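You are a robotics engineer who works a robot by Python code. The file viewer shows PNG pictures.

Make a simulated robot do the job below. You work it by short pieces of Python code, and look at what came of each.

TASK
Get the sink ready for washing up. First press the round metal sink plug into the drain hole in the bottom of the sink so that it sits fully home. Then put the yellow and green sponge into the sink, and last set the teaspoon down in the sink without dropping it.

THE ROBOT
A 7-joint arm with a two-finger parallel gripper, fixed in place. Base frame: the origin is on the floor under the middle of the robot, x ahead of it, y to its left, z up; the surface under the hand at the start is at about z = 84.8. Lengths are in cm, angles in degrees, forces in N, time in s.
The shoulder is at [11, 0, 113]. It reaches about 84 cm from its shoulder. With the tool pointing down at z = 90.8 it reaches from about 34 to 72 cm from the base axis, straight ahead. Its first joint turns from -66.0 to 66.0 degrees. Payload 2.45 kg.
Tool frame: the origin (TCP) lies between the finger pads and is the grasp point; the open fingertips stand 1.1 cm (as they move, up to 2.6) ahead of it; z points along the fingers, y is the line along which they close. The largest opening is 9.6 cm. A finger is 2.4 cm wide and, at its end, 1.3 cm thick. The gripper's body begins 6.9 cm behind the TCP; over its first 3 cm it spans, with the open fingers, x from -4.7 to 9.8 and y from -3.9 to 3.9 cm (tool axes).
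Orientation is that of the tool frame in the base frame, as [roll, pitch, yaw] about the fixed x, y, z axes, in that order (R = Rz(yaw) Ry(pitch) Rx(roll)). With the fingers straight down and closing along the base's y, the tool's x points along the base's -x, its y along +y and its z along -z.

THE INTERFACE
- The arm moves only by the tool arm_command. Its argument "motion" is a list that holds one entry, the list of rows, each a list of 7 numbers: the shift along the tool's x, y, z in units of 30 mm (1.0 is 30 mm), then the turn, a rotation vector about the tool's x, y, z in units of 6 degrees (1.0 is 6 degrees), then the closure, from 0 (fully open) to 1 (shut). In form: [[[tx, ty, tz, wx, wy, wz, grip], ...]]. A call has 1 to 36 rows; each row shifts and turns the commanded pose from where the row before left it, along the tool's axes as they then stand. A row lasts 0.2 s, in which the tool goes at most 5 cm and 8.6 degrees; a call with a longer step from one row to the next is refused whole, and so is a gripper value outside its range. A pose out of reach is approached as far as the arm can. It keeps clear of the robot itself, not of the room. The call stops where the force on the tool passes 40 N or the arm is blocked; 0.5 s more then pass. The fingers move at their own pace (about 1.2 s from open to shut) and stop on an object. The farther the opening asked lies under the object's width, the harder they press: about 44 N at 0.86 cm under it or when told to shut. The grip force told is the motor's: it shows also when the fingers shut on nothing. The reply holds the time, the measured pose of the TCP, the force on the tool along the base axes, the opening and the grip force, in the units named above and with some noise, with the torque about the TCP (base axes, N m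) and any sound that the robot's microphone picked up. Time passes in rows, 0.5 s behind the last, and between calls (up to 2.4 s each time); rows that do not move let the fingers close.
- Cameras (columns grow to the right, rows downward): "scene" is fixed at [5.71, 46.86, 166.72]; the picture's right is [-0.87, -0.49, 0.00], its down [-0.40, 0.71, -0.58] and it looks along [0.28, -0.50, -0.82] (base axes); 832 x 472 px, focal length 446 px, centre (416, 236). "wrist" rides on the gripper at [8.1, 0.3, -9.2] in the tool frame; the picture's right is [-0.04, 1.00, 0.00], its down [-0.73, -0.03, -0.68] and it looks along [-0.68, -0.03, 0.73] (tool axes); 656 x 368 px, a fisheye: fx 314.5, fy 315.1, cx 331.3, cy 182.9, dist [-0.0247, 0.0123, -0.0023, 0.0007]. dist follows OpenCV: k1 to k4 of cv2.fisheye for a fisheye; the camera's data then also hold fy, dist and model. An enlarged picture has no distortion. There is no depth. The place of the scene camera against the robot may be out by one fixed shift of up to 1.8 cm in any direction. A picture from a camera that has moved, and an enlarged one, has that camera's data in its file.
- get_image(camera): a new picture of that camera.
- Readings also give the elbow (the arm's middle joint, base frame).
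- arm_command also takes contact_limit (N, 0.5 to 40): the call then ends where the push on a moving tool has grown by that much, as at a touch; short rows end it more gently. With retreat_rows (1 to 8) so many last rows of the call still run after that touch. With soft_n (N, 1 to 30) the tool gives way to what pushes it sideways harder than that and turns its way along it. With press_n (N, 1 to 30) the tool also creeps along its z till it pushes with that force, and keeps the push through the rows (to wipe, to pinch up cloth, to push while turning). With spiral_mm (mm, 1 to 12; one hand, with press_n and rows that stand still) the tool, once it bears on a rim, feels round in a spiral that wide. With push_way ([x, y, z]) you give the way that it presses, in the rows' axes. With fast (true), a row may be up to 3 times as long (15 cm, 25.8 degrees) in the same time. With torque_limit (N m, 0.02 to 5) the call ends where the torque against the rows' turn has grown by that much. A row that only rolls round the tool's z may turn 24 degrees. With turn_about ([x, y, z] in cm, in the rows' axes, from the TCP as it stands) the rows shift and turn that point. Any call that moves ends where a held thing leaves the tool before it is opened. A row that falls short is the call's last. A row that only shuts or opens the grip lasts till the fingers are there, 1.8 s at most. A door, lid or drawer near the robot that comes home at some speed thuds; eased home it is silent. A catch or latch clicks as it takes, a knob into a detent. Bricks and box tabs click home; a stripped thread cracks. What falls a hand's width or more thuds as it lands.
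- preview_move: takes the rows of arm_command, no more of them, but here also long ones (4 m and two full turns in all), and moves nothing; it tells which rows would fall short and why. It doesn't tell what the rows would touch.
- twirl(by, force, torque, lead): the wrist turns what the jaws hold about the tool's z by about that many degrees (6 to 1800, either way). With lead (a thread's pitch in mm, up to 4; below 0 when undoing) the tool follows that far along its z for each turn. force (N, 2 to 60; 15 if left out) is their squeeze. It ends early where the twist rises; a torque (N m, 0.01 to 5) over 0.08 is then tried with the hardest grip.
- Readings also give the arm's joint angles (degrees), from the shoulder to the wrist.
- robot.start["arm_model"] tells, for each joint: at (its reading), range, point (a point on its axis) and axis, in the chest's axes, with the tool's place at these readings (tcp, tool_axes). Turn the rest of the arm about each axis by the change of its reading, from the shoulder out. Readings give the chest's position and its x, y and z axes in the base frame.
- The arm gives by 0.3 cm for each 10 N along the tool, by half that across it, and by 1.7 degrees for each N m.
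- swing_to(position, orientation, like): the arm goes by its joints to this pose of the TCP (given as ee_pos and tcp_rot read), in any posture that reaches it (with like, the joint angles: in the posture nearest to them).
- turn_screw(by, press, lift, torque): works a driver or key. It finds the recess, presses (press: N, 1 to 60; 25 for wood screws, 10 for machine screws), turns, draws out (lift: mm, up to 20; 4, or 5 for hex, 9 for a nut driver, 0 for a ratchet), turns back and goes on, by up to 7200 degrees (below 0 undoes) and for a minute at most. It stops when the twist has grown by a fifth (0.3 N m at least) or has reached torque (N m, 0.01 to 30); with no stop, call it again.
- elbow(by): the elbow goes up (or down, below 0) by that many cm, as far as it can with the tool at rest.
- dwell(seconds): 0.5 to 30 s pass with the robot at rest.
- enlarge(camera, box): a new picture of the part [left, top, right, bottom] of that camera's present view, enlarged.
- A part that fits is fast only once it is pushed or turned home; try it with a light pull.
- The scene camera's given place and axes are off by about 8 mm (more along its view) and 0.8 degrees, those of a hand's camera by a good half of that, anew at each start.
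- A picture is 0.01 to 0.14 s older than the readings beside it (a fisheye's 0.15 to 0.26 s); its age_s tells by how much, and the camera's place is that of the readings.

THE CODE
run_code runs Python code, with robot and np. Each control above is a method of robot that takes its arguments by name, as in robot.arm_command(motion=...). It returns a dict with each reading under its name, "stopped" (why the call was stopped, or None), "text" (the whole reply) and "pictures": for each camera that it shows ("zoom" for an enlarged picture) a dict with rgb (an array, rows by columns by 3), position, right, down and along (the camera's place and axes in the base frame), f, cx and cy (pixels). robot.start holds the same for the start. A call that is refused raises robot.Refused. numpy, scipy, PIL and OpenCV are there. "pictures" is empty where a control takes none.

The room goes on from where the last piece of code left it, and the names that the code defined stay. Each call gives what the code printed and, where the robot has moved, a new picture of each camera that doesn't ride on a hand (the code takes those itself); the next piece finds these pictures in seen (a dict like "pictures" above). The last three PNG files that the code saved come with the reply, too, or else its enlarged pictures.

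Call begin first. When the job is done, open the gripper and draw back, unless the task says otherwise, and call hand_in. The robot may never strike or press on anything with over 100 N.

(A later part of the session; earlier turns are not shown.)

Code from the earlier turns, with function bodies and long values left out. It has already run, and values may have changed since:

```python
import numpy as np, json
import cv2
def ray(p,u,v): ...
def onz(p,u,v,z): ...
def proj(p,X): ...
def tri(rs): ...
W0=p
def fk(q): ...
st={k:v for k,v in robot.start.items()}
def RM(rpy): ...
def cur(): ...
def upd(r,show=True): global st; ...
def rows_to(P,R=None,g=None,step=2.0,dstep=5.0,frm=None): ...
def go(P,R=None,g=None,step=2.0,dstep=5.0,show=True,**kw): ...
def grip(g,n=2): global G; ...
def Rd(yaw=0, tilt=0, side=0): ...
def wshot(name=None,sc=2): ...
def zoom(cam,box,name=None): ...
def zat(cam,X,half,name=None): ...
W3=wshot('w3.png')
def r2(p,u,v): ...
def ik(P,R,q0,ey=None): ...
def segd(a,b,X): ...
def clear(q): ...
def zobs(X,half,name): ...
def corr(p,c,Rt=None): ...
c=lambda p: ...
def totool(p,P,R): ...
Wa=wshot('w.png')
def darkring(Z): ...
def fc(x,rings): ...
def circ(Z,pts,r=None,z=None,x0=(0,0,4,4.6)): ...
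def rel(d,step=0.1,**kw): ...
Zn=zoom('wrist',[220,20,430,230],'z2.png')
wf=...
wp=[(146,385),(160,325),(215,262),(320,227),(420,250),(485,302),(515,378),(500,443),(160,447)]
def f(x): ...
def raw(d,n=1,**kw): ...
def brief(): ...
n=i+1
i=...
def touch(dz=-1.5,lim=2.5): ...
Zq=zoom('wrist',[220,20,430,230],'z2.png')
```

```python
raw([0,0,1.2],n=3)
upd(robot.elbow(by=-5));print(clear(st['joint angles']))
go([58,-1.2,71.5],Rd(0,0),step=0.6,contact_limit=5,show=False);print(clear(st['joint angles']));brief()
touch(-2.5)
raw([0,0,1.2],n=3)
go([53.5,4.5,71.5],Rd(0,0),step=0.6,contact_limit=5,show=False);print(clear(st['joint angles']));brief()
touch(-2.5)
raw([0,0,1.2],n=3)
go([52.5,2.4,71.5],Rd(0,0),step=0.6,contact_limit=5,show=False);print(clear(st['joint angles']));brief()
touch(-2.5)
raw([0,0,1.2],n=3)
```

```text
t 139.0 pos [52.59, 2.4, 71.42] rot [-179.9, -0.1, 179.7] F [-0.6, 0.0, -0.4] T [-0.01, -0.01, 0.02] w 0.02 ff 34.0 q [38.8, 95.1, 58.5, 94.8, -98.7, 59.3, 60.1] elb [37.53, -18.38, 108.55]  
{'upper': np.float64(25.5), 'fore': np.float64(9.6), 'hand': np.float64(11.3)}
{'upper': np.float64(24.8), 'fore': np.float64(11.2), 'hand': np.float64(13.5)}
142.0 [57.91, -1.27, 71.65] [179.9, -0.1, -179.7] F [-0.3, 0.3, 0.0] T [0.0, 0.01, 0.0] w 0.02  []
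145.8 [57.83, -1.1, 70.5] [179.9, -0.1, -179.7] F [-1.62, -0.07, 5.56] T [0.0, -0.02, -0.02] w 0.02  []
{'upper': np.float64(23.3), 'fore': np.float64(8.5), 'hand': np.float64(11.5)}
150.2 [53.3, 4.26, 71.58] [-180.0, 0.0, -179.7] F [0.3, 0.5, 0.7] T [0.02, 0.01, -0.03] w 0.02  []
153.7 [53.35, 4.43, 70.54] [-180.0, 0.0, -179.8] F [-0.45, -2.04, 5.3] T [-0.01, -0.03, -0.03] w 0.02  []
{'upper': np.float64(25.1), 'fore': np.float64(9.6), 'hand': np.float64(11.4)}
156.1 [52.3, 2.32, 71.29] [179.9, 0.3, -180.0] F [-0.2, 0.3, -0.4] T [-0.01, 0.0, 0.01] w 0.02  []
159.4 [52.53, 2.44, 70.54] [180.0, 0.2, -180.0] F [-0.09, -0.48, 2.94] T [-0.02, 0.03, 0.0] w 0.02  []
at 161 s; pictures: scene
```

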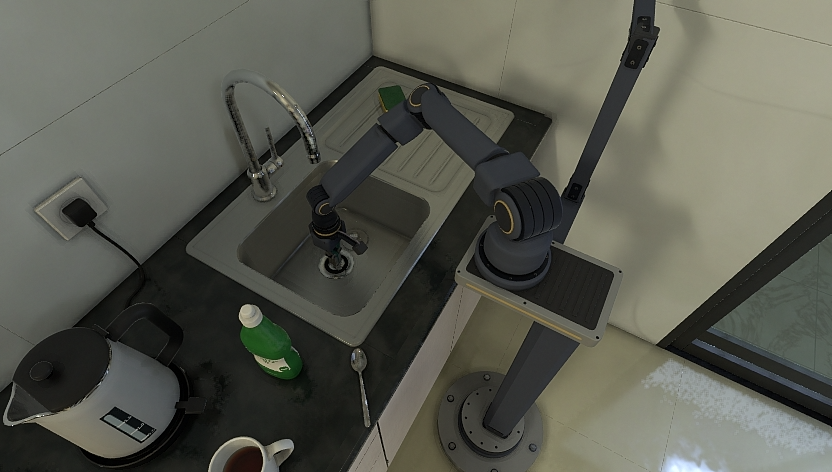

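```python
go([52.5,0.5,74],Rd(0,0),step=0.5,contact_limit=5,show=False);print(clear(st['joint angles']))
go([52.4,-6.25,74.5],Rd(0,0),step=0.7,contact_limit=5,show=False)
grip(0.65,3)
Zr=zoom('wrist',[220,20,430,230],'z1.png');Zr['tcp']=cur()
go([52.4,-6.25,71.5],Rd(0,0),step=0.3,contact_limit=3,show=False);raw([0,0,0]);brief()
Zs=zoom('wrist',[220,20,430,230],'z2.png');Zs['tcp']=cur()
```

```text
{'upper': np.float64(26.8), 'fore': np.float64(8.4), 'hand': np.float64(9.1)}
t 167.5 pos [52.37, -6.25, 74.58] rot [-180.0, -0.2, 180.0] F [-0.5, 0.6, -0.1] T [0.01, 0.04, -0.01] w 3.4 ff 0.1 q [49.2, 87.9, 56.6, 97.4, -92.3, 56.8, 48.2] elb [33.61, -23.05, 112.45]  
    ['mean force: [0.09, -0.14, -0.05]', "joints allow a turn about the tool's z of: [120.0, -220.0]"]
170.7 [52.43, -6.26, 71.39] [-180.0, -0.2, 180.0] F [-0.11, -0.13, 0.06] T [-0.06, -0.02, -0.02] w 3.4  []
at 171 s; pictures: scene, z1.png, z2.png
```

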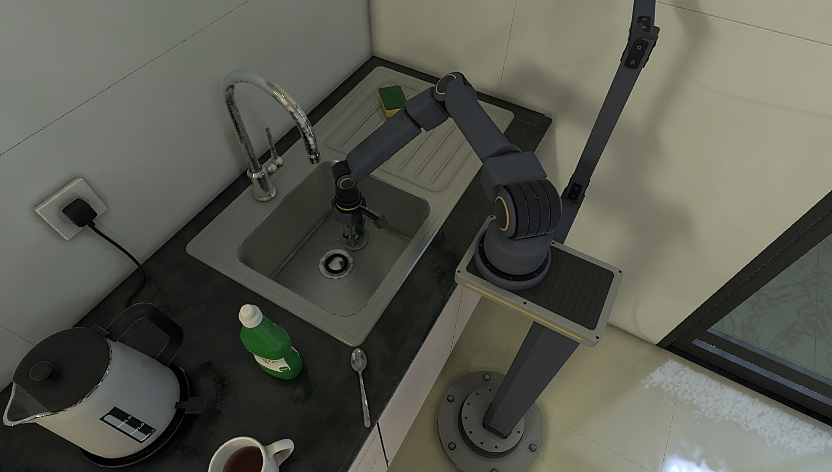

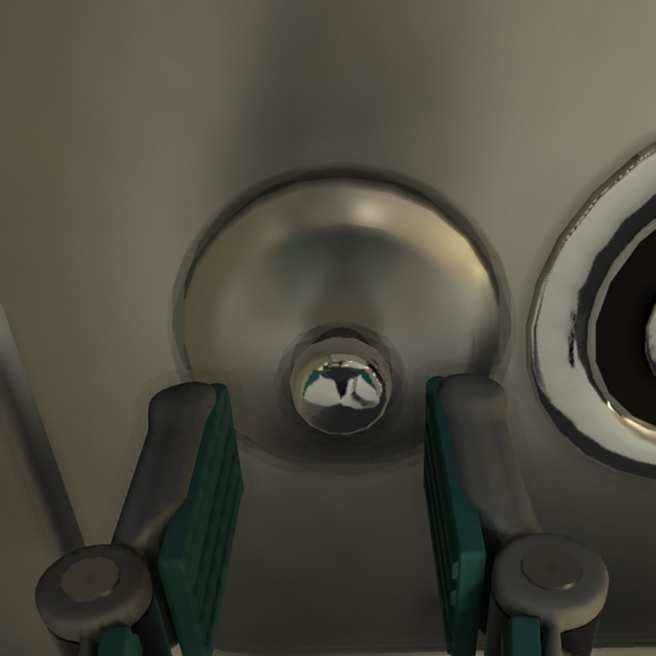

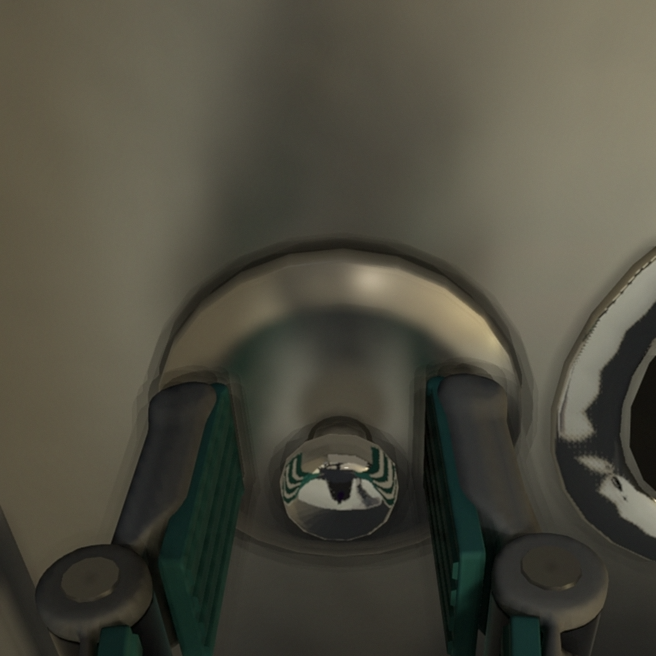

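```python
raw([0,0.12,-0.05]);brief()
grip(1.0,3);ZG=st['ee_pos'][2]
Zt=zoom('wrist',[220,20,430,230],'z1.png');Zt['tcp']=cur()
raw([0,0,1.6],n=4);brief()
go([52.55,2.42,72.8],Rd(0,0),step=0.6,contact_limit=5,show=False);raw([0,0,0]);brief();print(clear(st['joint angles']))
Zu=zoom('wrist',[220,20,430,230],'z2.png');Zu['tcp']=cur()
# flange outline as seen in the fingertip view
qf=[(74,400),(80,340),(125,262),(200,214),(315,185),(385,191),(455,215),(545,285),(580,350),(586,410),(570,485),(490,555),(165,555),(100,490)]
qd=[(160,425),(176,355),(235,303),(330,281),(395,292),(470,345),(502,425),(485,490),(430,533),(225,535),(175,480)]
print(Zq['tcp'][0],circ(Zq,qf,r=4.54),circ(Zq,qf,z=70.55-67.75),circ(Zq,qd,z=70.55-67.75))
```

```text
171.4 [52.22, -6.17, 71.26] [-180.0, -0.2, 180.0] F [-0.2, -0.02, -0.04] T [-0.01, -0.02, 0.02] w 3.4  []
t 173.2 pos [52.23, -6.16, 71.28] rot [-180.0, -0.2, 180.0] F [-0.2, 1.4, 0.4] T [0.01, -0.02, -0.03] w 1.96 ff 44.5 q [48.0, 91.8, 54.5, 94.1, -95.1, 55.0, 48.3] elb [34.28, -22.45, 110.62]  
    ['mean force: [0.06, 0.34, 0.31]', "joints allow a turn about the tool's z of: [130.0, -220.0]"]
174.5 [52.21, -6.14, 72.9] [-180.0, -0.2, 180.0] F [-0.15, 0.51, -0.6] T [0.01, -0.01, -0.03] w 1.96  []
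179.2 [52.61, 2.36, 72.73] [179.9, 0.2, 179.9] F [0.14, -0.12, -0.24] T [0.01, -0.03, 0.02] w 1.96  []
{'upper': np.float64(25.2), 'fore': np.float64(8.5), 'hand': np.float64(10.1)}
[52.47  2.49 70.55] (array([-0.02, -0.12,  2.81,  4.6 ]), np.float64(0.058)) (array([-0.01, -0.12, 10.09,  4.53]), np.float64(0.058)) (array([-0.09, -0.13,  4.  ,  3.1 ]), np.float64(0.042))
at 179 s; pictures: scene, z1.png, z2.png
```

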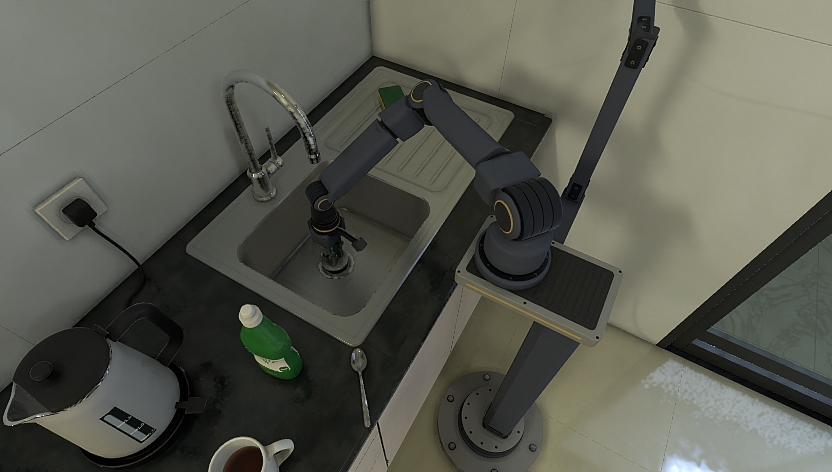

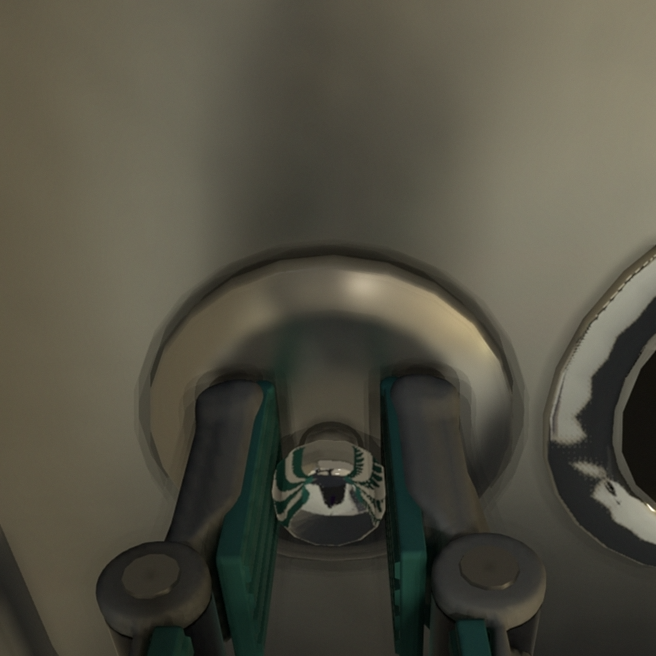

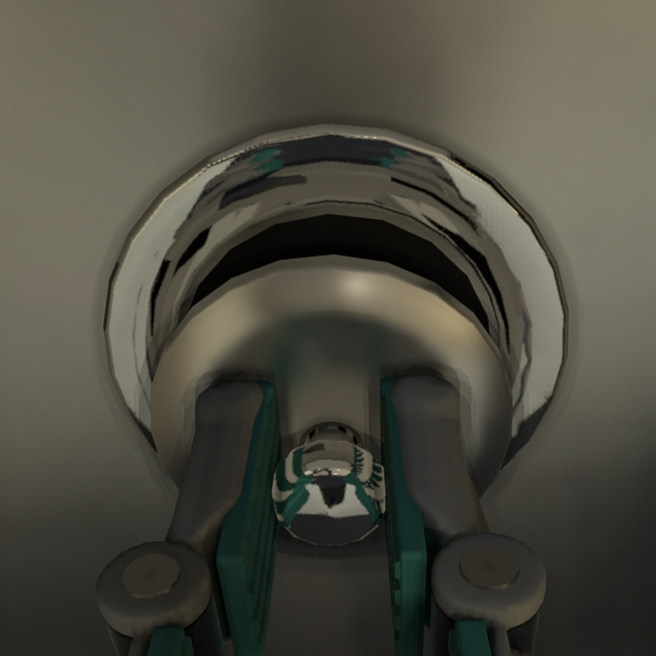

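```python
uf=[(104,325),(110,275),(150,205),(230,145),(330,124),(390,131),(455,157),(525,222),(566,310),(555,390),(505,470),(150,455),(120,395)]
up=[(150,415),(160,360),(215,291),(275,262),(330,254),(390,263),(450,293),(497,350),(513,410),(500,470),(160,475),(330,556)]
print('flange',circ(Zu,uf,r=4.54),circ(Zu,uf,z=72.73-67.75))
print('plug',circ(Zu,up,r=3.35),circ(Zu,up,z=3.1))
print('old plug',circ(Zn,wp,r=3.35),'old flange',circ(Zn,wf,r=4.54))
```

```text
flange (array([ 0.07, -0.03,  4.96,  4.6 ]), np.float64(0.04)) (array([ 0.06, -0.04,  3.81,  4.55]), np.float64(0.04))
plug (array([-0.13, -0.11,  3.12,  4.6 ]), np.float64(0.054)) (array([-0.12, -0.11,  3.86,  3.34]), np.float64(0.054))
old plug (array([0.26, 0.07, 3.26, 4.6 ]), np.float64(0.02)) old flange (array([ 0.42, -0.02,  3.62,  4.6 ]), np.float64(0.032))
at 179 s; pictures: none, as the robot has not moved
```

```python
TG=np.array([52.41,2.44])
raw([-0.15,0.08,-0.1]);brief()
for i in range(16):
    e=TG-np.array(st['ee_pos'][:2])
    e=np.clip(0.4*e,-0.05,0.05) if st['mean force'][2]<2 else e*0
    raw([e[0],e[1],-0.15]);brief()
    if st['mean force'][2]>8:break
Zv=zoom('wrist',[220,20,430,230],'z2.png');Zv['tcp']=cur()
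Sv=zoom('scene',[308,240,364,286],'z3.png')
```

```text
179.9 [52.61, 2.45, 72.59] [179.9, 0.2, 179.9] F [-0.13, -0.01, -0.53] T [0.01, -0.01, -0.02] w 1.96  []
180.6 [52.4, 2.38, 72.48] [179.9, 0.2, 179.9] F [0.42, 0.31, -0.81] T [0.03, -0.01, 0.01] w 1.96  []
181.3 [52.45, 2.5, 72.4] [179.9, 0.2, 179.9] F [-0.35, -0.02, -0.74] T [0.01, 0.02, 0.0] w 1.96  []
182.0 [52.21, 2.3, 72.04] [179.9, 0.2, 179.9] F [0.59, 0.02, -0.24] T [0.0, -0.02, -0.02] w 1.96  []
182.7 [52.52, 2.44, 72.06] [179.9, 0.2, 179.9] F [0.17, 0.32, -0.49] T [0.0, 0.01, -0.01] w 1.96  []
183.4 [52.45, 2.39, 71.98] [179.9, 0.2, 179.9] F [0.36, 0.57, -0.64] T [0.0, -0.03, -0.01] w 1.96  []
184.1 [52.46, 2.53, 71.6] [179.9, 0.2, 179.9] F [0.1, 0.2, -0.7] T [-0.03, -0.02, 0.02] w 1.96  []
184.8 [52.55, 2.6, 71.56] [179.9, 0.2, 179.9] F [-0.23, 0.18, -0.99] T [0.02, 0.0, 0.02] w 1.96  []
185.5 [52.52, 2.35, 71.53] [179.9, 0.2, 179.9] F [-0.08, -0.23, -0.44] T [-0.01, 0.01, 0.02] w 1.96  []
186.2 [52.32, 2.55, 71.5] [179.9, 0.2, 179.9] F [0.04, -0.39, 0.19] T [-0.02, 0.0, 0.0] w 1.96  []
186.9 [52.31, 2.55, 71.49] [179.9, 0.2, 179.9] F [1.1, 0.34, 4.58] T [-0.02, 0.09, 0.02] w 1.96  []
187.6 [52.31, 2.55, 71.47] [179.9, 0.3, 179.9] F [0.76, 0.46, 7.25] T [-0.07, 0.0, 0.0] w 1.96  []
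188.3 [52.32, 2.55, 71.47] [179.9, 0.3, 179.9] F [-0.98, -0.38, 12.56] T [-0.09, 0.1, -0.01] w 1.96  []
at 188 s; pictures: scene, z2.png, z3.png
```

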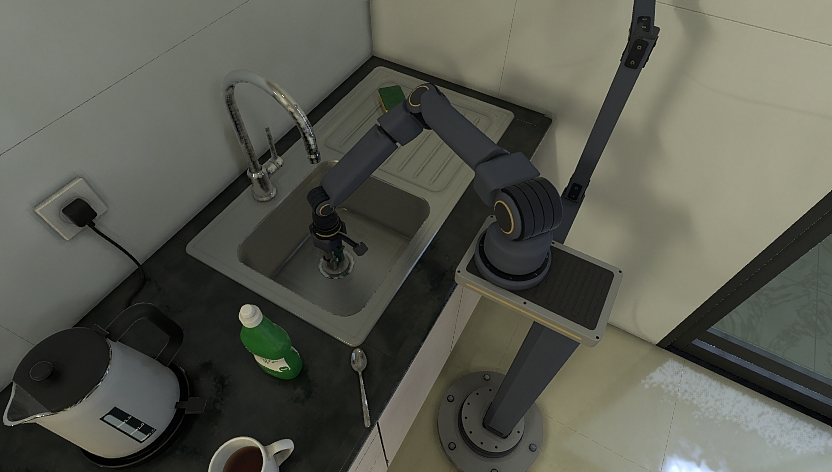

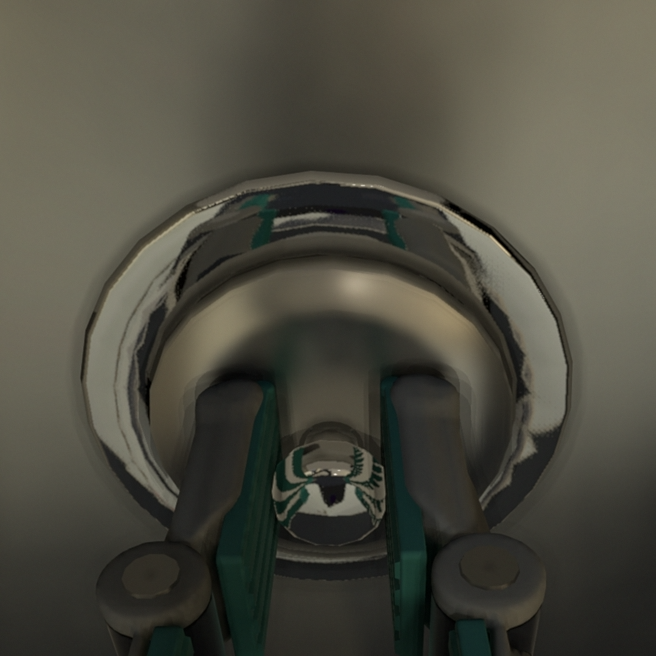

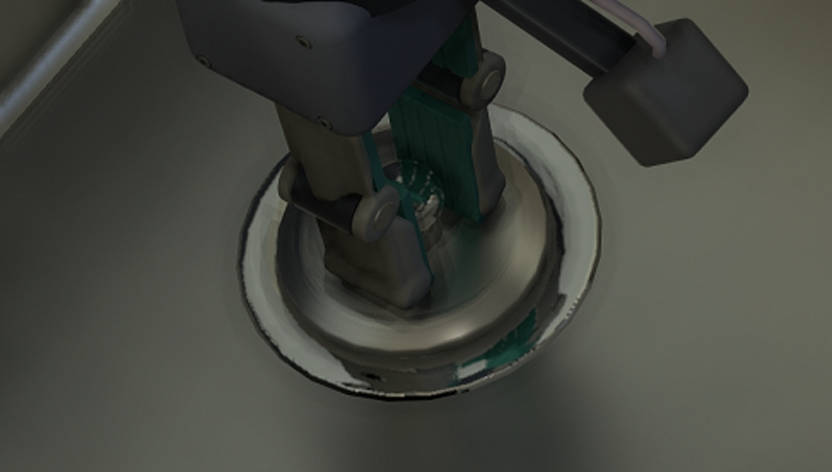

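```python
for i in range(8):
    raw([0,0,-0.13]);brief()
    if st['mean force'][2]>32 or st['stopped']:break
print(st['text'])
Zw=zoom('wrist',[220,20,430,230],'z2.png');Zw['tcp']=cur()
Sw=zoom('scene',[308,240,364,286],'z3.png')
```

```text
189.0 [52.32, 2.55, 71.46] [179.9, 0.3, 179.9] F [-1.57, -0.23, 15.14] T [-0.04, 0.07, -0.01] w 1.96  []
189.7 [52.33, 2.55, 71.46] [179.9, 0.3, 179.9] F [-1.82, -0.85, 17.25] T [-0.08, 0.04, 0.01] w 1.96  []
190.4 [52.33, 2.56, 71.46] [179.9, 0.4, 180.0] F [-2.56, -0.51, 20.39] T [-0.06, 0.07, 0.01] w 1.96  []
191.1 [52.34, 2.55, 71.46] [179.9, 0.3, 179.9] F [-4.74, -0.4, 25.5] T [-0.12, 0.04, -0.01] w 1.96  []
191.8 [52.34, 2.56, 71.46] [179.9, 0.3, 179.9] F [-5.59, -0.26, 28.28] T [-0.07, 0.04, -0.02] w 1.96  []
192.5 [52.34, 2.56, 71.45] [179.9, 0.2, 179.9] F [-6.63, -0.51, 33.17] T [-0.07, 0.1, -0.03] w 1.96  []
t: 192.5
ee_pos: [52.34, 2.56, 71.45]
tcp_rot: [179.9, 0.2, 179.9]
contact_force: [-6.6, -0.6, 32.7]
mean force: [-6.63, -0.51, 33.17]
wrist_torque: [-0.07, 0.1, -0.03]
grip_width: 1.96
finger_force: 43.7
joint angles: [37.3, 93.0, 55.8, 95.0, -97.2, 56.1, 60.9]
elbow: [38.43, -17.56, 109.95]
joints allow a turn about the tool's z of: [120.0, -230.0]
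chest position: [10.95, 0.0, 112.96]
chest axes: [[1.0, 0.0, 0.0005], [0.0, 1.0, 0.0], [-0.0005, 0.0, 1.0]]
at 193 s; pictures: scene, z2.png, z3.png
```

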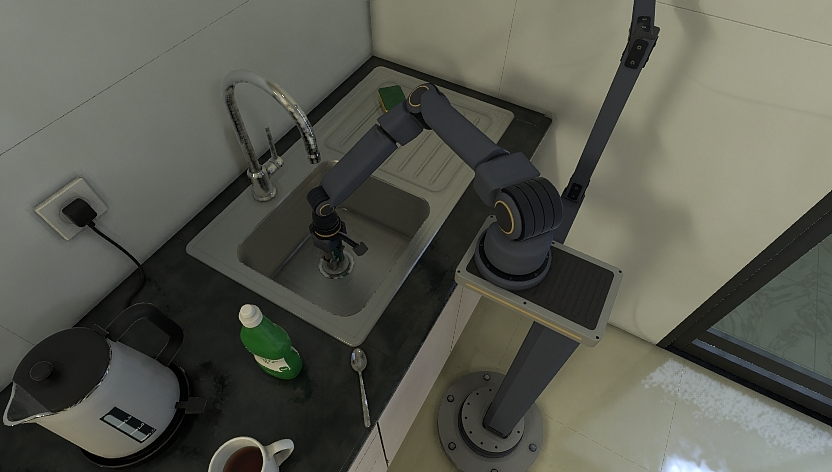

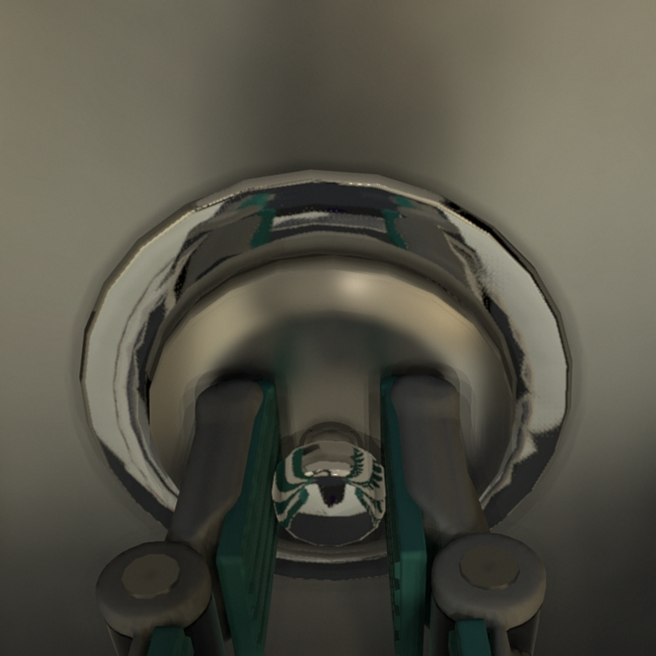

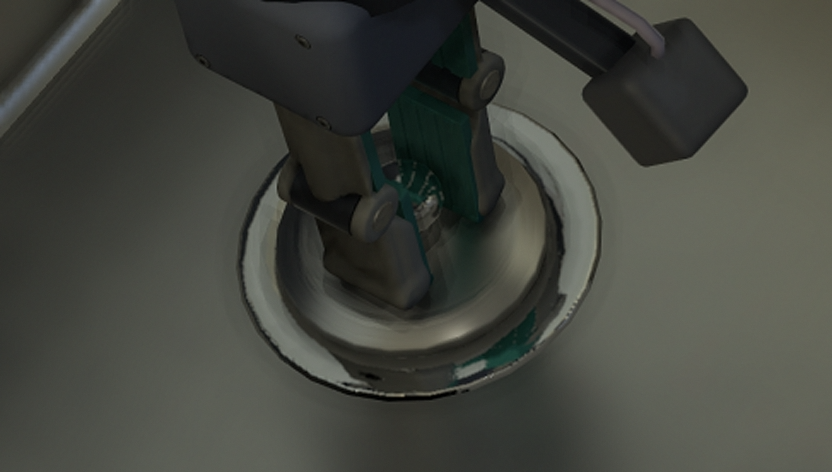

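```python
raw([0,0,1.1],n=5);brief()
held=False
for i in range(9):
    raw([0,0,0.06]);brief()
    if st['mean force'][2]<-3: held=True;break
print('held',held)
def probe(xy,zup=71.9):
    p=cur()[0]
    if p[2]<zup-0.15: raw([0,0,zup-p[2]+0.15],n=2)
    go([*xy,zup],Rd(0,0),step=0.6,contact_limit=5,show=False)
    rel([0,0,-1.2],contact_limit=2.5,show=False)
    raw([0,0,-0.3]);brief()
    raw([0,0,0.3])
if not held:
    for y in (1.6,0.4,-1.5,-4,-6.2):
        probe([52.4,y])
```

```text
194.0 [52.35, 2.55, 71.45] [179.9, 0.2, 179.9] F [-1.92, 1.29, 2.81] T [-0.03, 0.04, -0.03] w 1.96  []
194.7 [52.45, 2.35, 71.21] [179.9, 0.2, 179.9] F [0.28, 0.53, 0.35] T [0.0, 0.02, -0.03] w 1.96  []
195.4 [52.45, 2.35, 71.21] [179.9, 0.2, 179.9] F [0.31, -0.44, 0.17] T [0.01, 0.01, 0.02] w 1.96  []
196.1 [52.38, 2.24, 71.42] [179.9, 0.2, 179.9] F [0.22, -0.13, 0.04] T [-0.01, -0.01, -0.01] w 1.96  []
196.8 [52.42, 2.21, 71.31] [179.9, 0.2, 179.9] F [0.15, 0.22, -0.69] T [-0.01, 0.0, -0.01] w 1.96  []
197.5 [52.41, 2.22, 71.31] [179.9, 0.2, 179.9] F [0.06, 0.1, 0.01] T [-0.03, 0.03, -0.02] w 1.96  []
198.2 [52.33, 2.4, 71.57] [179.9, 0.2, 179.9] F [0.2, -0.08, -0.21] T [-0.01, 0.0, 0.02] w 1.96  []
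198.9 [52.32, 2.4, 71.56] [179.9, 0.2, 179.9] F [0.4, 0.54, -0.57] T [0.02, 0.01, -0.01] w 1.96  []
199.6 [52.32, 2.4, 71.56] [179.9, 0.2, 179.9] F [-0.04, 0.19, -0.87] T [0.03, -0.02, 0.03] w 1.96  []
200.3 [52.47, 2.34, 71.62] [179.9, 0.2, 179.9] F [0.2, -0.08, -0.1] T [0.01, -0.01, 0.02] w 1.96  []
held False
204.9 [52.42, 1.64, 71.38] [179.9, -0.2, -179.9] F [-1.03, -1.94, 5.08] T [0.09, -0.04, 0.04] w 1.96  []
210.7 [52.59, 0.44, 71.27] [-179.9, 0.2, 179.9] F [-1.06, -0.8, 5.04] T [0.05, 0.13, 0.02] w 1.96  []
216.0 [52.39, -1.28, 71.32] [-179.9, -0.1, 179.8] F [-1.88, 0.12, 7.12] T [-0.12, 0.05, -0.07] w 1.96  []
222.1 [52.41, -3.97, 71.33] [-179.9, 0.0, -180.0] F [-2.55, -1.32, 7.47] T [0.21, -0.06, 0.02] w 1.96  []
227.8 [52.14, -6.09, 71.33] [180.0, -0.1, -180.0] F [-4.5, -1.27, 8.49] T [0.01, -0.08, 0.01] w 1.96  []
at 229 s; pictures: scene
```

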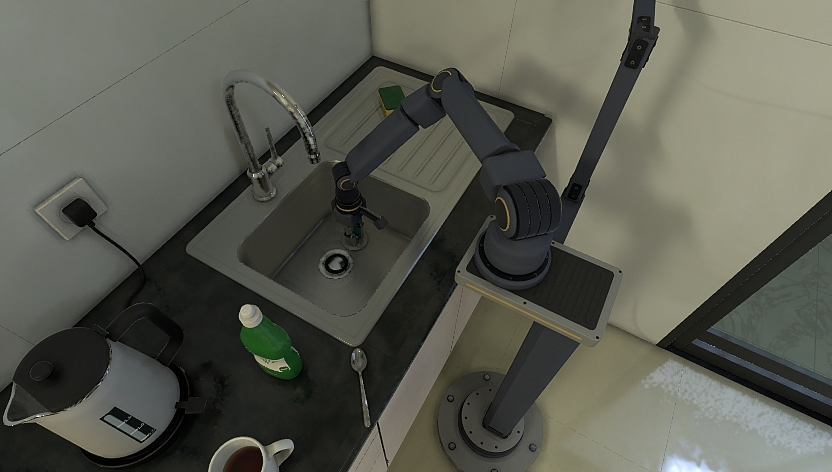

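```python
vf=[(81,375),(88,320),(130,245),(215,188),(310,171),(450,197),(530,262),(572,365),(560,440),(490,530),(165,525),(105,455),(330,579)]
print('last try: flange',circ(Zv,vf,r=4.54),'plug',circ(Zv,up,r=3.35))
raw([0,0,0.8],n=2)
go([52.4,2.42,72.0],Rd(0,0),step=0.6,contact_limit=5,show=False);raw([0,0,0]);brief();print(clear(st['joint angles']))
rel([0,0,-1.2],contact_limit=2.5,show=False);raw([0,0,0]);brief()
Zx=zoom('wrist',[220,20,430,230],'z2.png');Zx['tcp']=cur()
Sx=zoom('scene',[308,240,364,286],'z3.png')
```

```text
last try: flange (array([-0.14, -0.17,  3.81,  4.6 ]), np.float64(0.027)) plug (array([-0.15, -0.11,  3.29,  4.6 ]), np.float64(0.055))
234.1 [52.5, 2.5, 72.06] [180.0, -0.1, -180.0] F [0.01, 0.06, -0.51] T [-0.02, 0.01, 0.03] w 1.96  []
{'upper': np.float64(24.0), 'fore': np.float64(8.6), 'hand': np.float64(10.7)}
237.2 [52.41, 2.51, 71.31] [180.0, -0.1, -180.0] F [-0.35, -0.17, 0.04] T [0.02, -0.04, 0.01] w 1.96  []
at 237 s; pictures: scene, z2.png, z3.png
```

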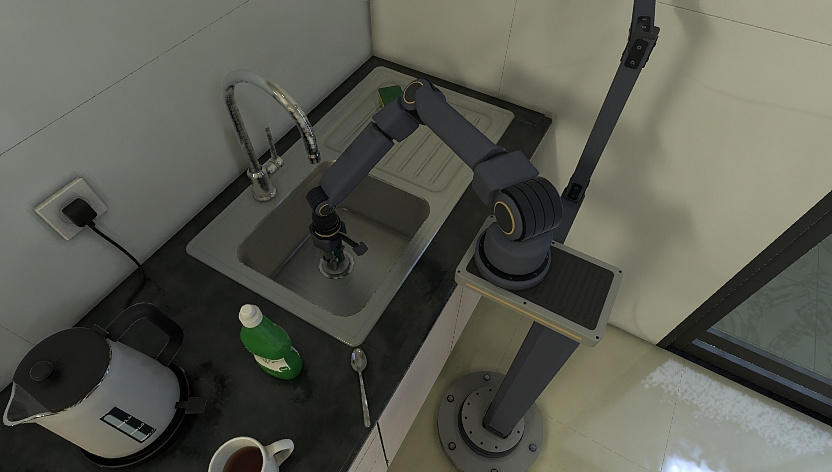

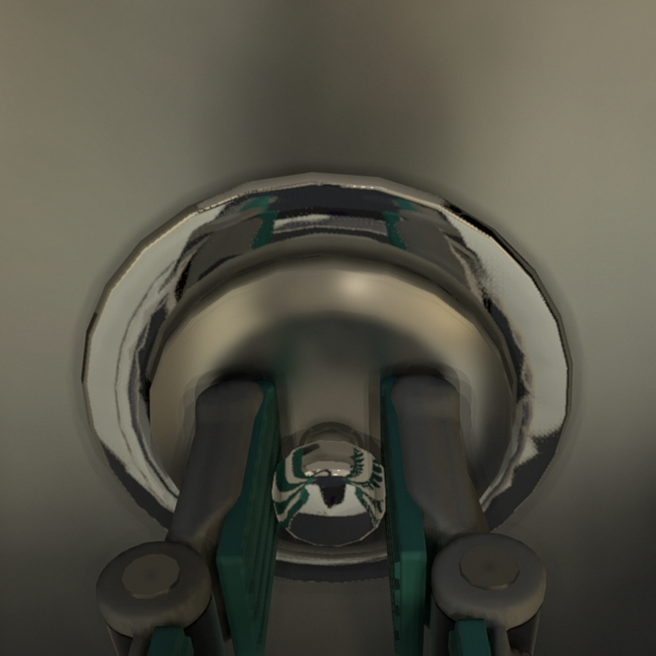

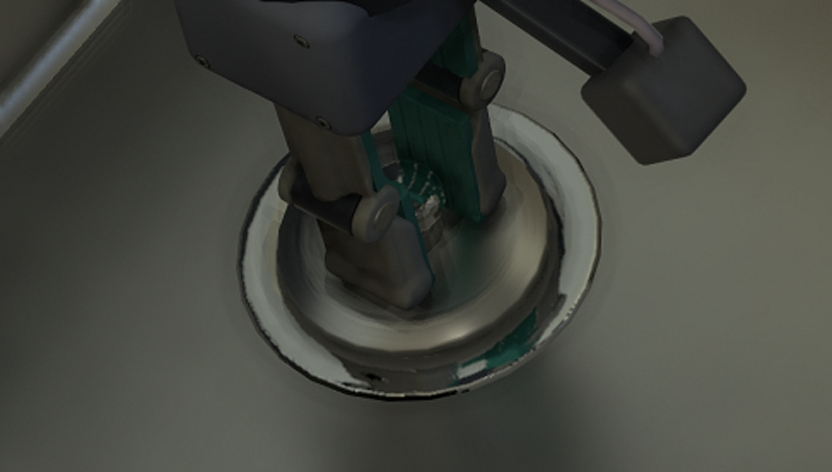

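```python
raw([0,-0.04,0]);
raw([0,0,-1.05],n=7);brief()
upd(robot.dwell(seconds=1.0))
raw([0,0,0.95],n=5);brief()
grip(0.62,3)
raw([0,0,3.0],n=6);brief();print(clear(st['joint angles']))
Zy=zoom('wrist',[230,10,420,200],'z1.png');Zy['tcp']=cur()
Sy=zoom('scene',[308,240,364,286],'z3.png')
```

```text
239.8 [52.41, 2.51, 71.3] [180.0, 0.0, -180.0] F [-7.79, -0.33, 27.38] T [-0.03, 0.07, -0.01] w 1.96  []
t 240.8 pos [52.41, 2.51, 71.3] rot [180.0, 0.0, -180.0] F [-8.3, -0.7, 29.7] T [-0.02, 0.09, 0.0] w 1.96 ff 43.5 q [35.3, 90.3, 52.5, 94.8, -94.0, 52.7, 61.0] elb [38.65, -16.91, 110.83]  
    ['mean force: [-8.35, -0.84, 29.21]']
242.3 [52.43, 2.49, 71.3] [180.0, -0.1, -180.0] F [-1.43, 1.06, 2.75] T [-0.04, -0.01, -0.01] w 1.96  []
t 244.1 pos [52.43, 2.48, 71.3] rot [180.0, -0.1, -180.0] F [-0.4, 0.1, 0.8] T [-0.01, -0.02, 0.02] w 3.62 ff 0.0 q [35.2, 90.1, 52.3, 94.9, -93.8, 52.5, 61.0] elb [38.86, -16.79, 111.3]  
    ['mean force: [-0.24, -0.01, 0.16]', "joints allow a turn about the tool's z of: [110.0, -230.0]"]
245.8 [52.34, 2.49, 74.19] [180.0, -0.1, -180.0] F [-0.19, 0.15, 0.35] T [0.0, 0.01, -0.01] w 3.62  []
{'upper': np.float64(24.2), 'fore': np.float64(6.9), 'hand': np.float64(8.6)}
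at 246 s; pictures: scene, z1.png, z3.png
```

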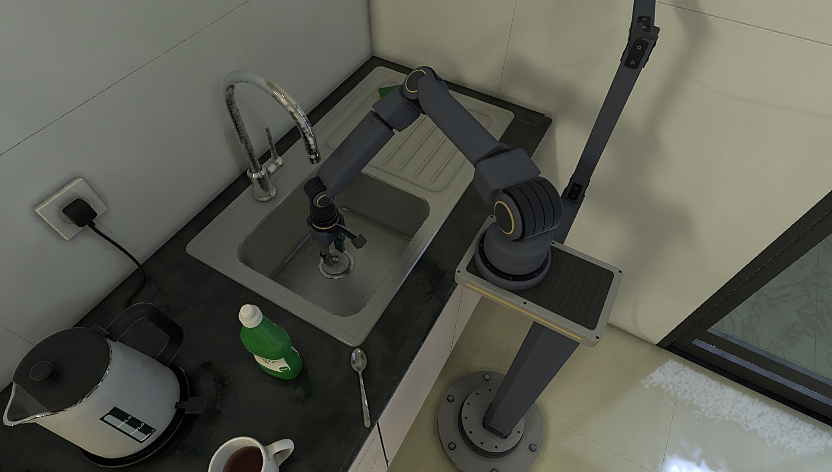

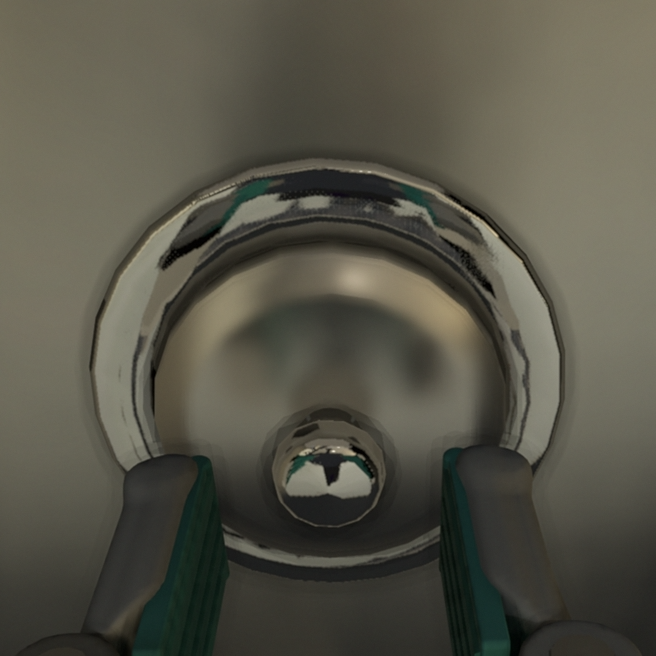

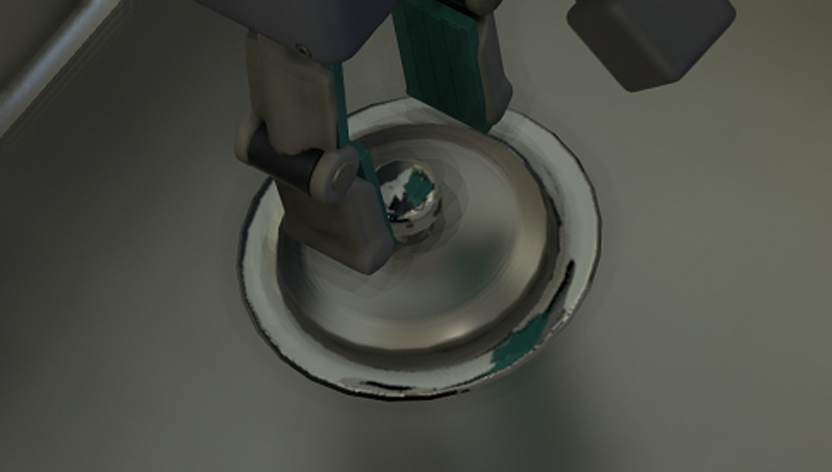

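```python
grip(1.0,3)
raw([0.15,-0.05,0])
rel([0,0,-2.0],contact_limit=2.5,show=False);raw([0,0,0]);brief()
tot=0
for i in range(7):
    raw([0,0,-0.2]);brief();tot+=0.2
    if st['mean force'][2]>22:break
raw([0,0,tot+0.8],n=6);brief()
go([52.4,-6,74.5],Rd(0,0),step=0.7,contact_limit=5,show=False);raw([0,0,0]);brief();print(clear(st['joint angles']))
Zz=zobs([52.9,2.3,68],85,'z1.png')
Sz=zoom('scene',[308,240,364,286],'z3.png')
```

```text
t 247.4 pos [52.34, 2.49, 74.18] rot [180.0, -0.1, -180.0] F [-1.6, -0.8, -0.6] T [0.02, -0.05, 0.03] w 0.01 ff 34.8 q [36.1, 86.2, 53.9, 98.1, -91.2, 53.8, 61.2] elb [38.35, -17.21, 113.42]  
    ['mean force: [-0.03, 0.05, 0.21]', "joints allow a turn about the tool's z of: [110.0, -230.0]"]
251.7 [52.55, 2.37, 73.14] [180.0, -0.1, -180.0] F [0.28, 0.13, 0.07] T [-0.02, 0.03, 0.01] w 0.01  []
252.4 [52.55, 2.38, 73.14] [180.0, 0.0, -180.0] F [-1.02, -0.25, 5.54] T [-0.02, -0.01, -0.01] w 0.01  []
253.1 [52.55, 2.38, 73.14] [180.0, -0.1, -180.0] F [-2.34, -0.62, 10.11] T [-0.03, 0.08, 0.01] w 0.01  []
253.8 [52.55, 2.38, 73.13] [180.0, -0.1, -180.0] F [-3.11, -1.44, 15.17] T [-0.07, 0.06, 0.02] w 0.01  []
254.5 [52.55, 2.38, 73.13] [180.0, -0.1, -180.0] F [-4.27, -1.54, 18.53] T [-0.05, 0.08, 0.02] w 0.01  []
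255.2 [52.55, 2.38, 73.13] [180.0, -0.1, -180.0] F [-6.25, -2.62, 25.77] T [-0.03, 0.1, 0.04] w 0.01  []
256.9 [52.46, 2.48, 73.93] [180.0, 0.0, -180.0] F [0.01, 0.27, -0.18] T [0.01, 0.01, 0.02] w 0.01  []
261.3 [52.44, -6.13, 74.3] [180.0, -0.1, -180.0] F [-0.15, -0.08, 0.28] T [0.01, 0.01, 0.01] w 0.01  []
{'upper': np.float64(29.7), 'fore': np.float64(12.4), 'hand': np.float64(12.4)}
at 261 s; pictures: scene, z1.png, z3.png
```

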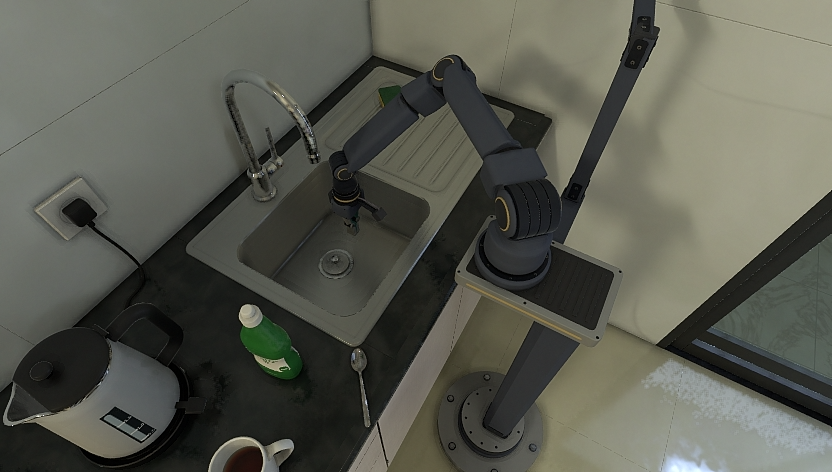

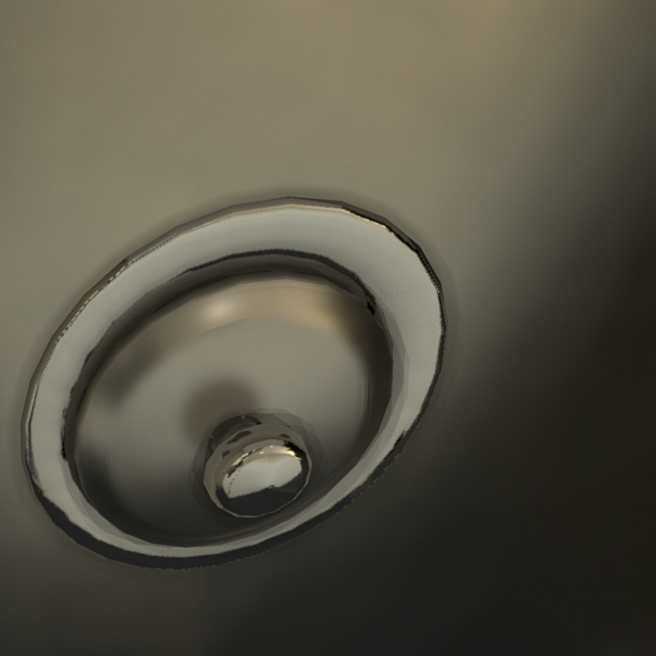

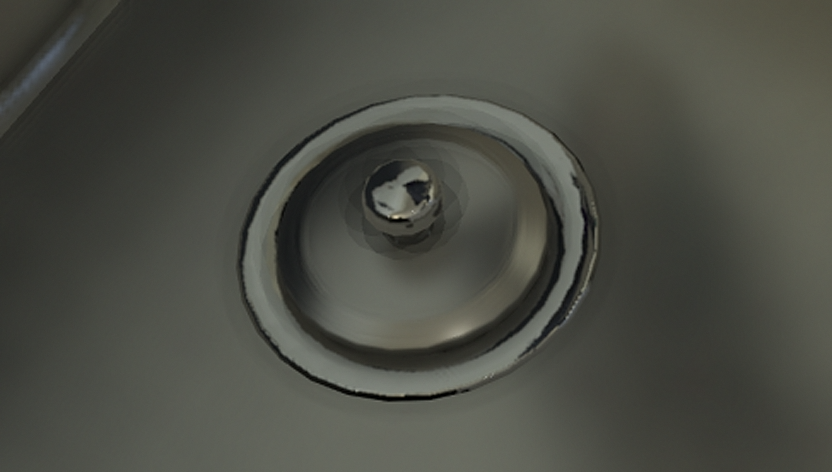

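```python
for P in ([48.5,-7,78],[48,-8,87],[48,-10,97]):
    r=go(P,Rd(0,0),step=1.0,contact_limit=8,show=False);brief();print(st['joint angles'],clear(st['joint angles']))
    if r['stopped']:break
else:
    upd(robot.elbow(by=8))
    G=0.0
    go([56,-36,100],Rd(-20,0),step=2)
    raw([0,0,0])
    Wd=wshot('w.png');Wd['tcp']=cur()
    Za1=zobs([63,-42,86],70,'z1.png')
```

```text
263.9 [48.56, -6.91, 78.15] [180.0, 0.0, -180.0] F [0.2, 0.7, -0.2] T [0.01, 0.04, -0.02] w 0.01  []
[52.1, 77.4, 53.1, 109.4, -89.1, 51.3, 52.8] {'upper': np.float64(32.7), 'fore': np.float64(11.3), 'hand': np.float64(11.3)}
267.9 [48.08, -7.92, 87.04] [180.0, 0.0, -180.0] F [-1.2, -0.2, 0.0] T [-0.01, -0.01, -0.03] w 0.01  []
[54.5, 60.8, 55.9, 114.7, -71.7, 49.6, 44.2] {'upper': np.float64(34.9), 'fore': np.float64(11.4), 'hand': np.float64(11.4)}
272.4 [47.69, -10.08, 96.96] [180.0, 0.0, -180.0] F [-0.1, -0.3, 0.2] T [0.01, -0.02, 0.0] w 0.01  []
[56.0, 39.5, 53.1, 113.8, -42.6, 48.6, 21.1] {'upper': np.float64(37.7), 'fore': np.float64(14.5), 'hand': np.float64(13.5)}
t 273.6 pos [47.77, -10.04, 97.04] rot [180.0, 0.0, -180.0] F [0.7, -0.5, -0.4] T [0.04, -0.04, 0.0] w 0.01 ff 34.3 q [39.7, 30.9, 30.4, 113.8, -23.2, 41.3, 4.8] elb [26.14, -10.95, 139.56]  
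    ['out of reach, approached as far as the arm can: row 1']
t 276.9 pos [56.1, -36.09, 100.09] rot [179.8, 0.0, 160.1] F [-0.6, 0.3, 1.2] T [-0.03, 0.03, 0.0] w 9.56 ff 0.0 q [47.4, 58.3, 21.2, 51.1, -18.6, 73.3, -10.4] elb [31.11, -20.71, 127.89]  
    ["joints allow a turn about the tool's z of: [200.0, -170.0]"]
at 278 s; pictures: scene, w.png, z1.png
```

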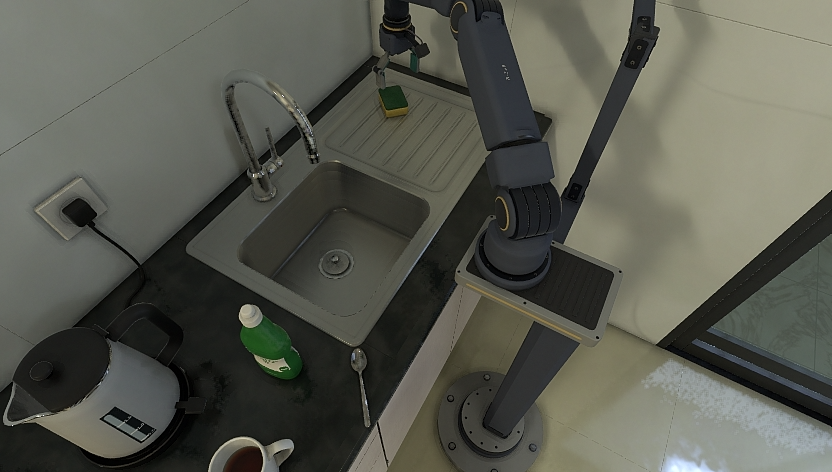

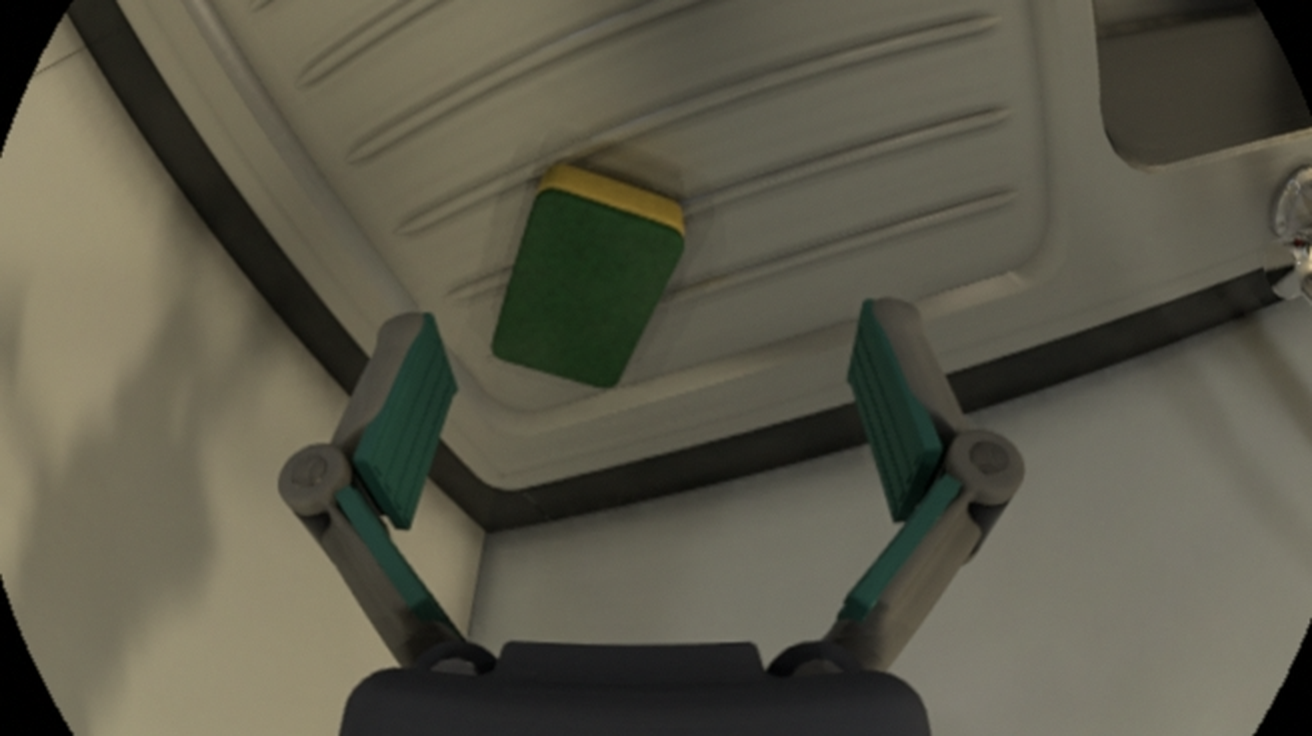

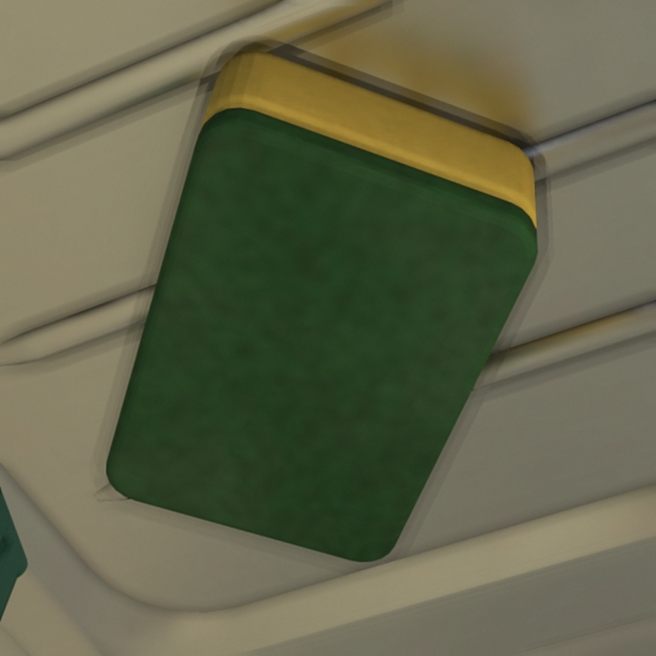

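```python
print(tri([r2(c(W0),309,297),r2(c(W3),53,257),r2(c(Wd),492,352),r2(c(Wa),258,487)]),tri([r2(c(W0),369,336),r2(c(W3),108,307),r2(c(Wd),610,388),r2(c(Wa),354,541)]))
for zz in (87.7,88.1):
    cs=np.array([onz(c(Za1),u,v,zz) for u,v in [(208,110),(548,235),(385,572),(100,490)]])
    print(cs,cs.mean(0),[np.linalg.norm(cs[i]-cs[(i+1)%4]).round(2) for i in range(4)])
    d=cs[3]-cs[0]+cs[2]-cs[1];print(np.degrees(np.arctan2(d[1],d[0])))
print('corner of walls',onz(c(Wd),486/2,533/2,84.3))
SC=cs.mean(0);SY=np.degrees(np.arctan2(d[1],d[0]))
for tilt in (0,10):
  for z in (88.3,93):
    q,e=ik(np.array([SC[0],SC[1],z]),Rd(SY,tilt),np.array(st['joint angles']));print(tilt,z,q,e)
print(robot.preview_move(motion=[rows_to([SC[0],SC[1],93],Rd(SY,0))])['text'])
```

```text
(array([ 62.2 , -46.62,  87.23]), [0.28, 0.23, 0.26, 0.1]) (array([ 66.6 , -42.44,  87.11]), [0.28, 0.19, 0.25, 0.12])
[[ 55.69 -40.52  87.7 ]
 [ 60.15 -36.01  87.7 ]
 [ 66.79 -42.37  87.7 ]
 [ 62.3  -46.91  87.7 ]] [ 61.24 -41.45  87.7 ] [np.float64(6.34), np.float64(9.2), np.float64(6.39), np.float64(9.19)]
-43.90073259411928
[[ 55.55 -40.37  88.1 ]
 [ 59.93 -35.94  88.1 ]
 [ 66.45 -42.19  88.1 ]
 [ 62.04 -46.65  88.1 ]] [ 60.99 -41.29  88.1 ] [np.float64(6.22), np.float64(9.03), np.float64(6.27), np.float64(9.03)]
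-43.90073259411927
corner of walls [ 79.35 -59.36  84.3 ]
0 88.3 [40.34 87.88  9.2  10.25 -9.34 78.23  5.21] 1.797101508045456
0 93 [ 40.45  83.66  10.53  10.25 -10.54  82.56   5.32] 1.7625736598660726
10 88.3 [ 43.43  78.47  15.95  31.68 -18.36  61.19   9.99] 6.844422512892982e-05
10 93 [ 43.63  73.75  16.39  32.4  -18.05  65.23   9.88] 6.650218202589224e-05
would fall short: row 4, 5, 6 (row 4: the arm is stretched; short by 0.4 cm and 1.0 degrees; no clear posture reaches the last pose from here; it does with the tool turned by [1.0, -30.0, 0.0] degrees about the base axes)
at 278 s; pictures: scene
```

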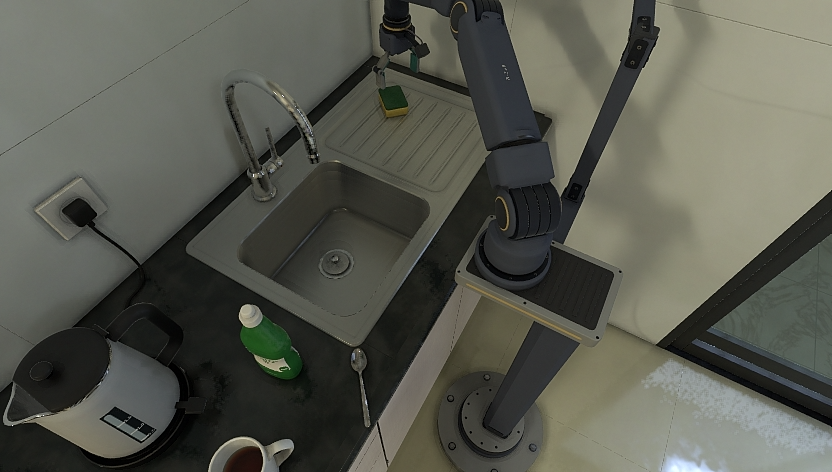

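```python
SC=np.array([61.3,-41.5,86.2]);RS=Rd(-43.9,18)
PS=SC-RS[:,2]*1.55
print(PS)
go(PS-RS[:,2]*6.5,RS,step=1.5);raw([0,0,0])
Za2=zobs(SC,90,'z1.png')
We=wshot('w.png');We['tcp']=cur()
def spfit(Z):
    hsv=cv2.cvtColor(Z['rgb'],cv2.COLOR_RGB2HSV)
    m=((hsv[...,0]>40)&(hsv[...,0]<72)&(hsv[...,1]>80)).astype(np.uint8)
    m=cv2.morphologyEx(m,cv2.MORPH_OPEN,np.ones((5,5),np.uint8))
    k=max(cv2.findContours(m,cv2.RETR_EXTERNAL,cv2.CHAIN_APPROX_NONE)[0],key=cv2.contourArea)[::4,0]
    return cv2.minAreaRect(np.array([onz(c(Z),u,v,87.4)[:2] for u,v in k],np.float32))
print(spfit(Za1),spfit(Za2))
```

```text
[ 60.95 -41.17  87.67]
t 279.2 pos [59.49, -39.62, 93.76] rot [-179.9, 17.9, 136.3] F [0.7, 0.4, -0.3] T [-0.05, 0.0, -0.03] w 9.56 ff 0.0 q [45.0, 59.6, 12.8, 61.8, -18.2, 42.5, 15.2] elb [32.13, -20.16, 126.79]  
    ["joints allow a turn about the tool's z of: [190.0, -210.0]"]
((61.2678337097168, -41.486385345458984), (6.478323936462402, 9.594285011291504), 45.99501419067383) ((61.46894454956055, -41.77251434326172), (6.58156681060791, 9.865095138549805), 45.851402282714844)
at 280 s; pictures: scene, z1.png, w.png
```

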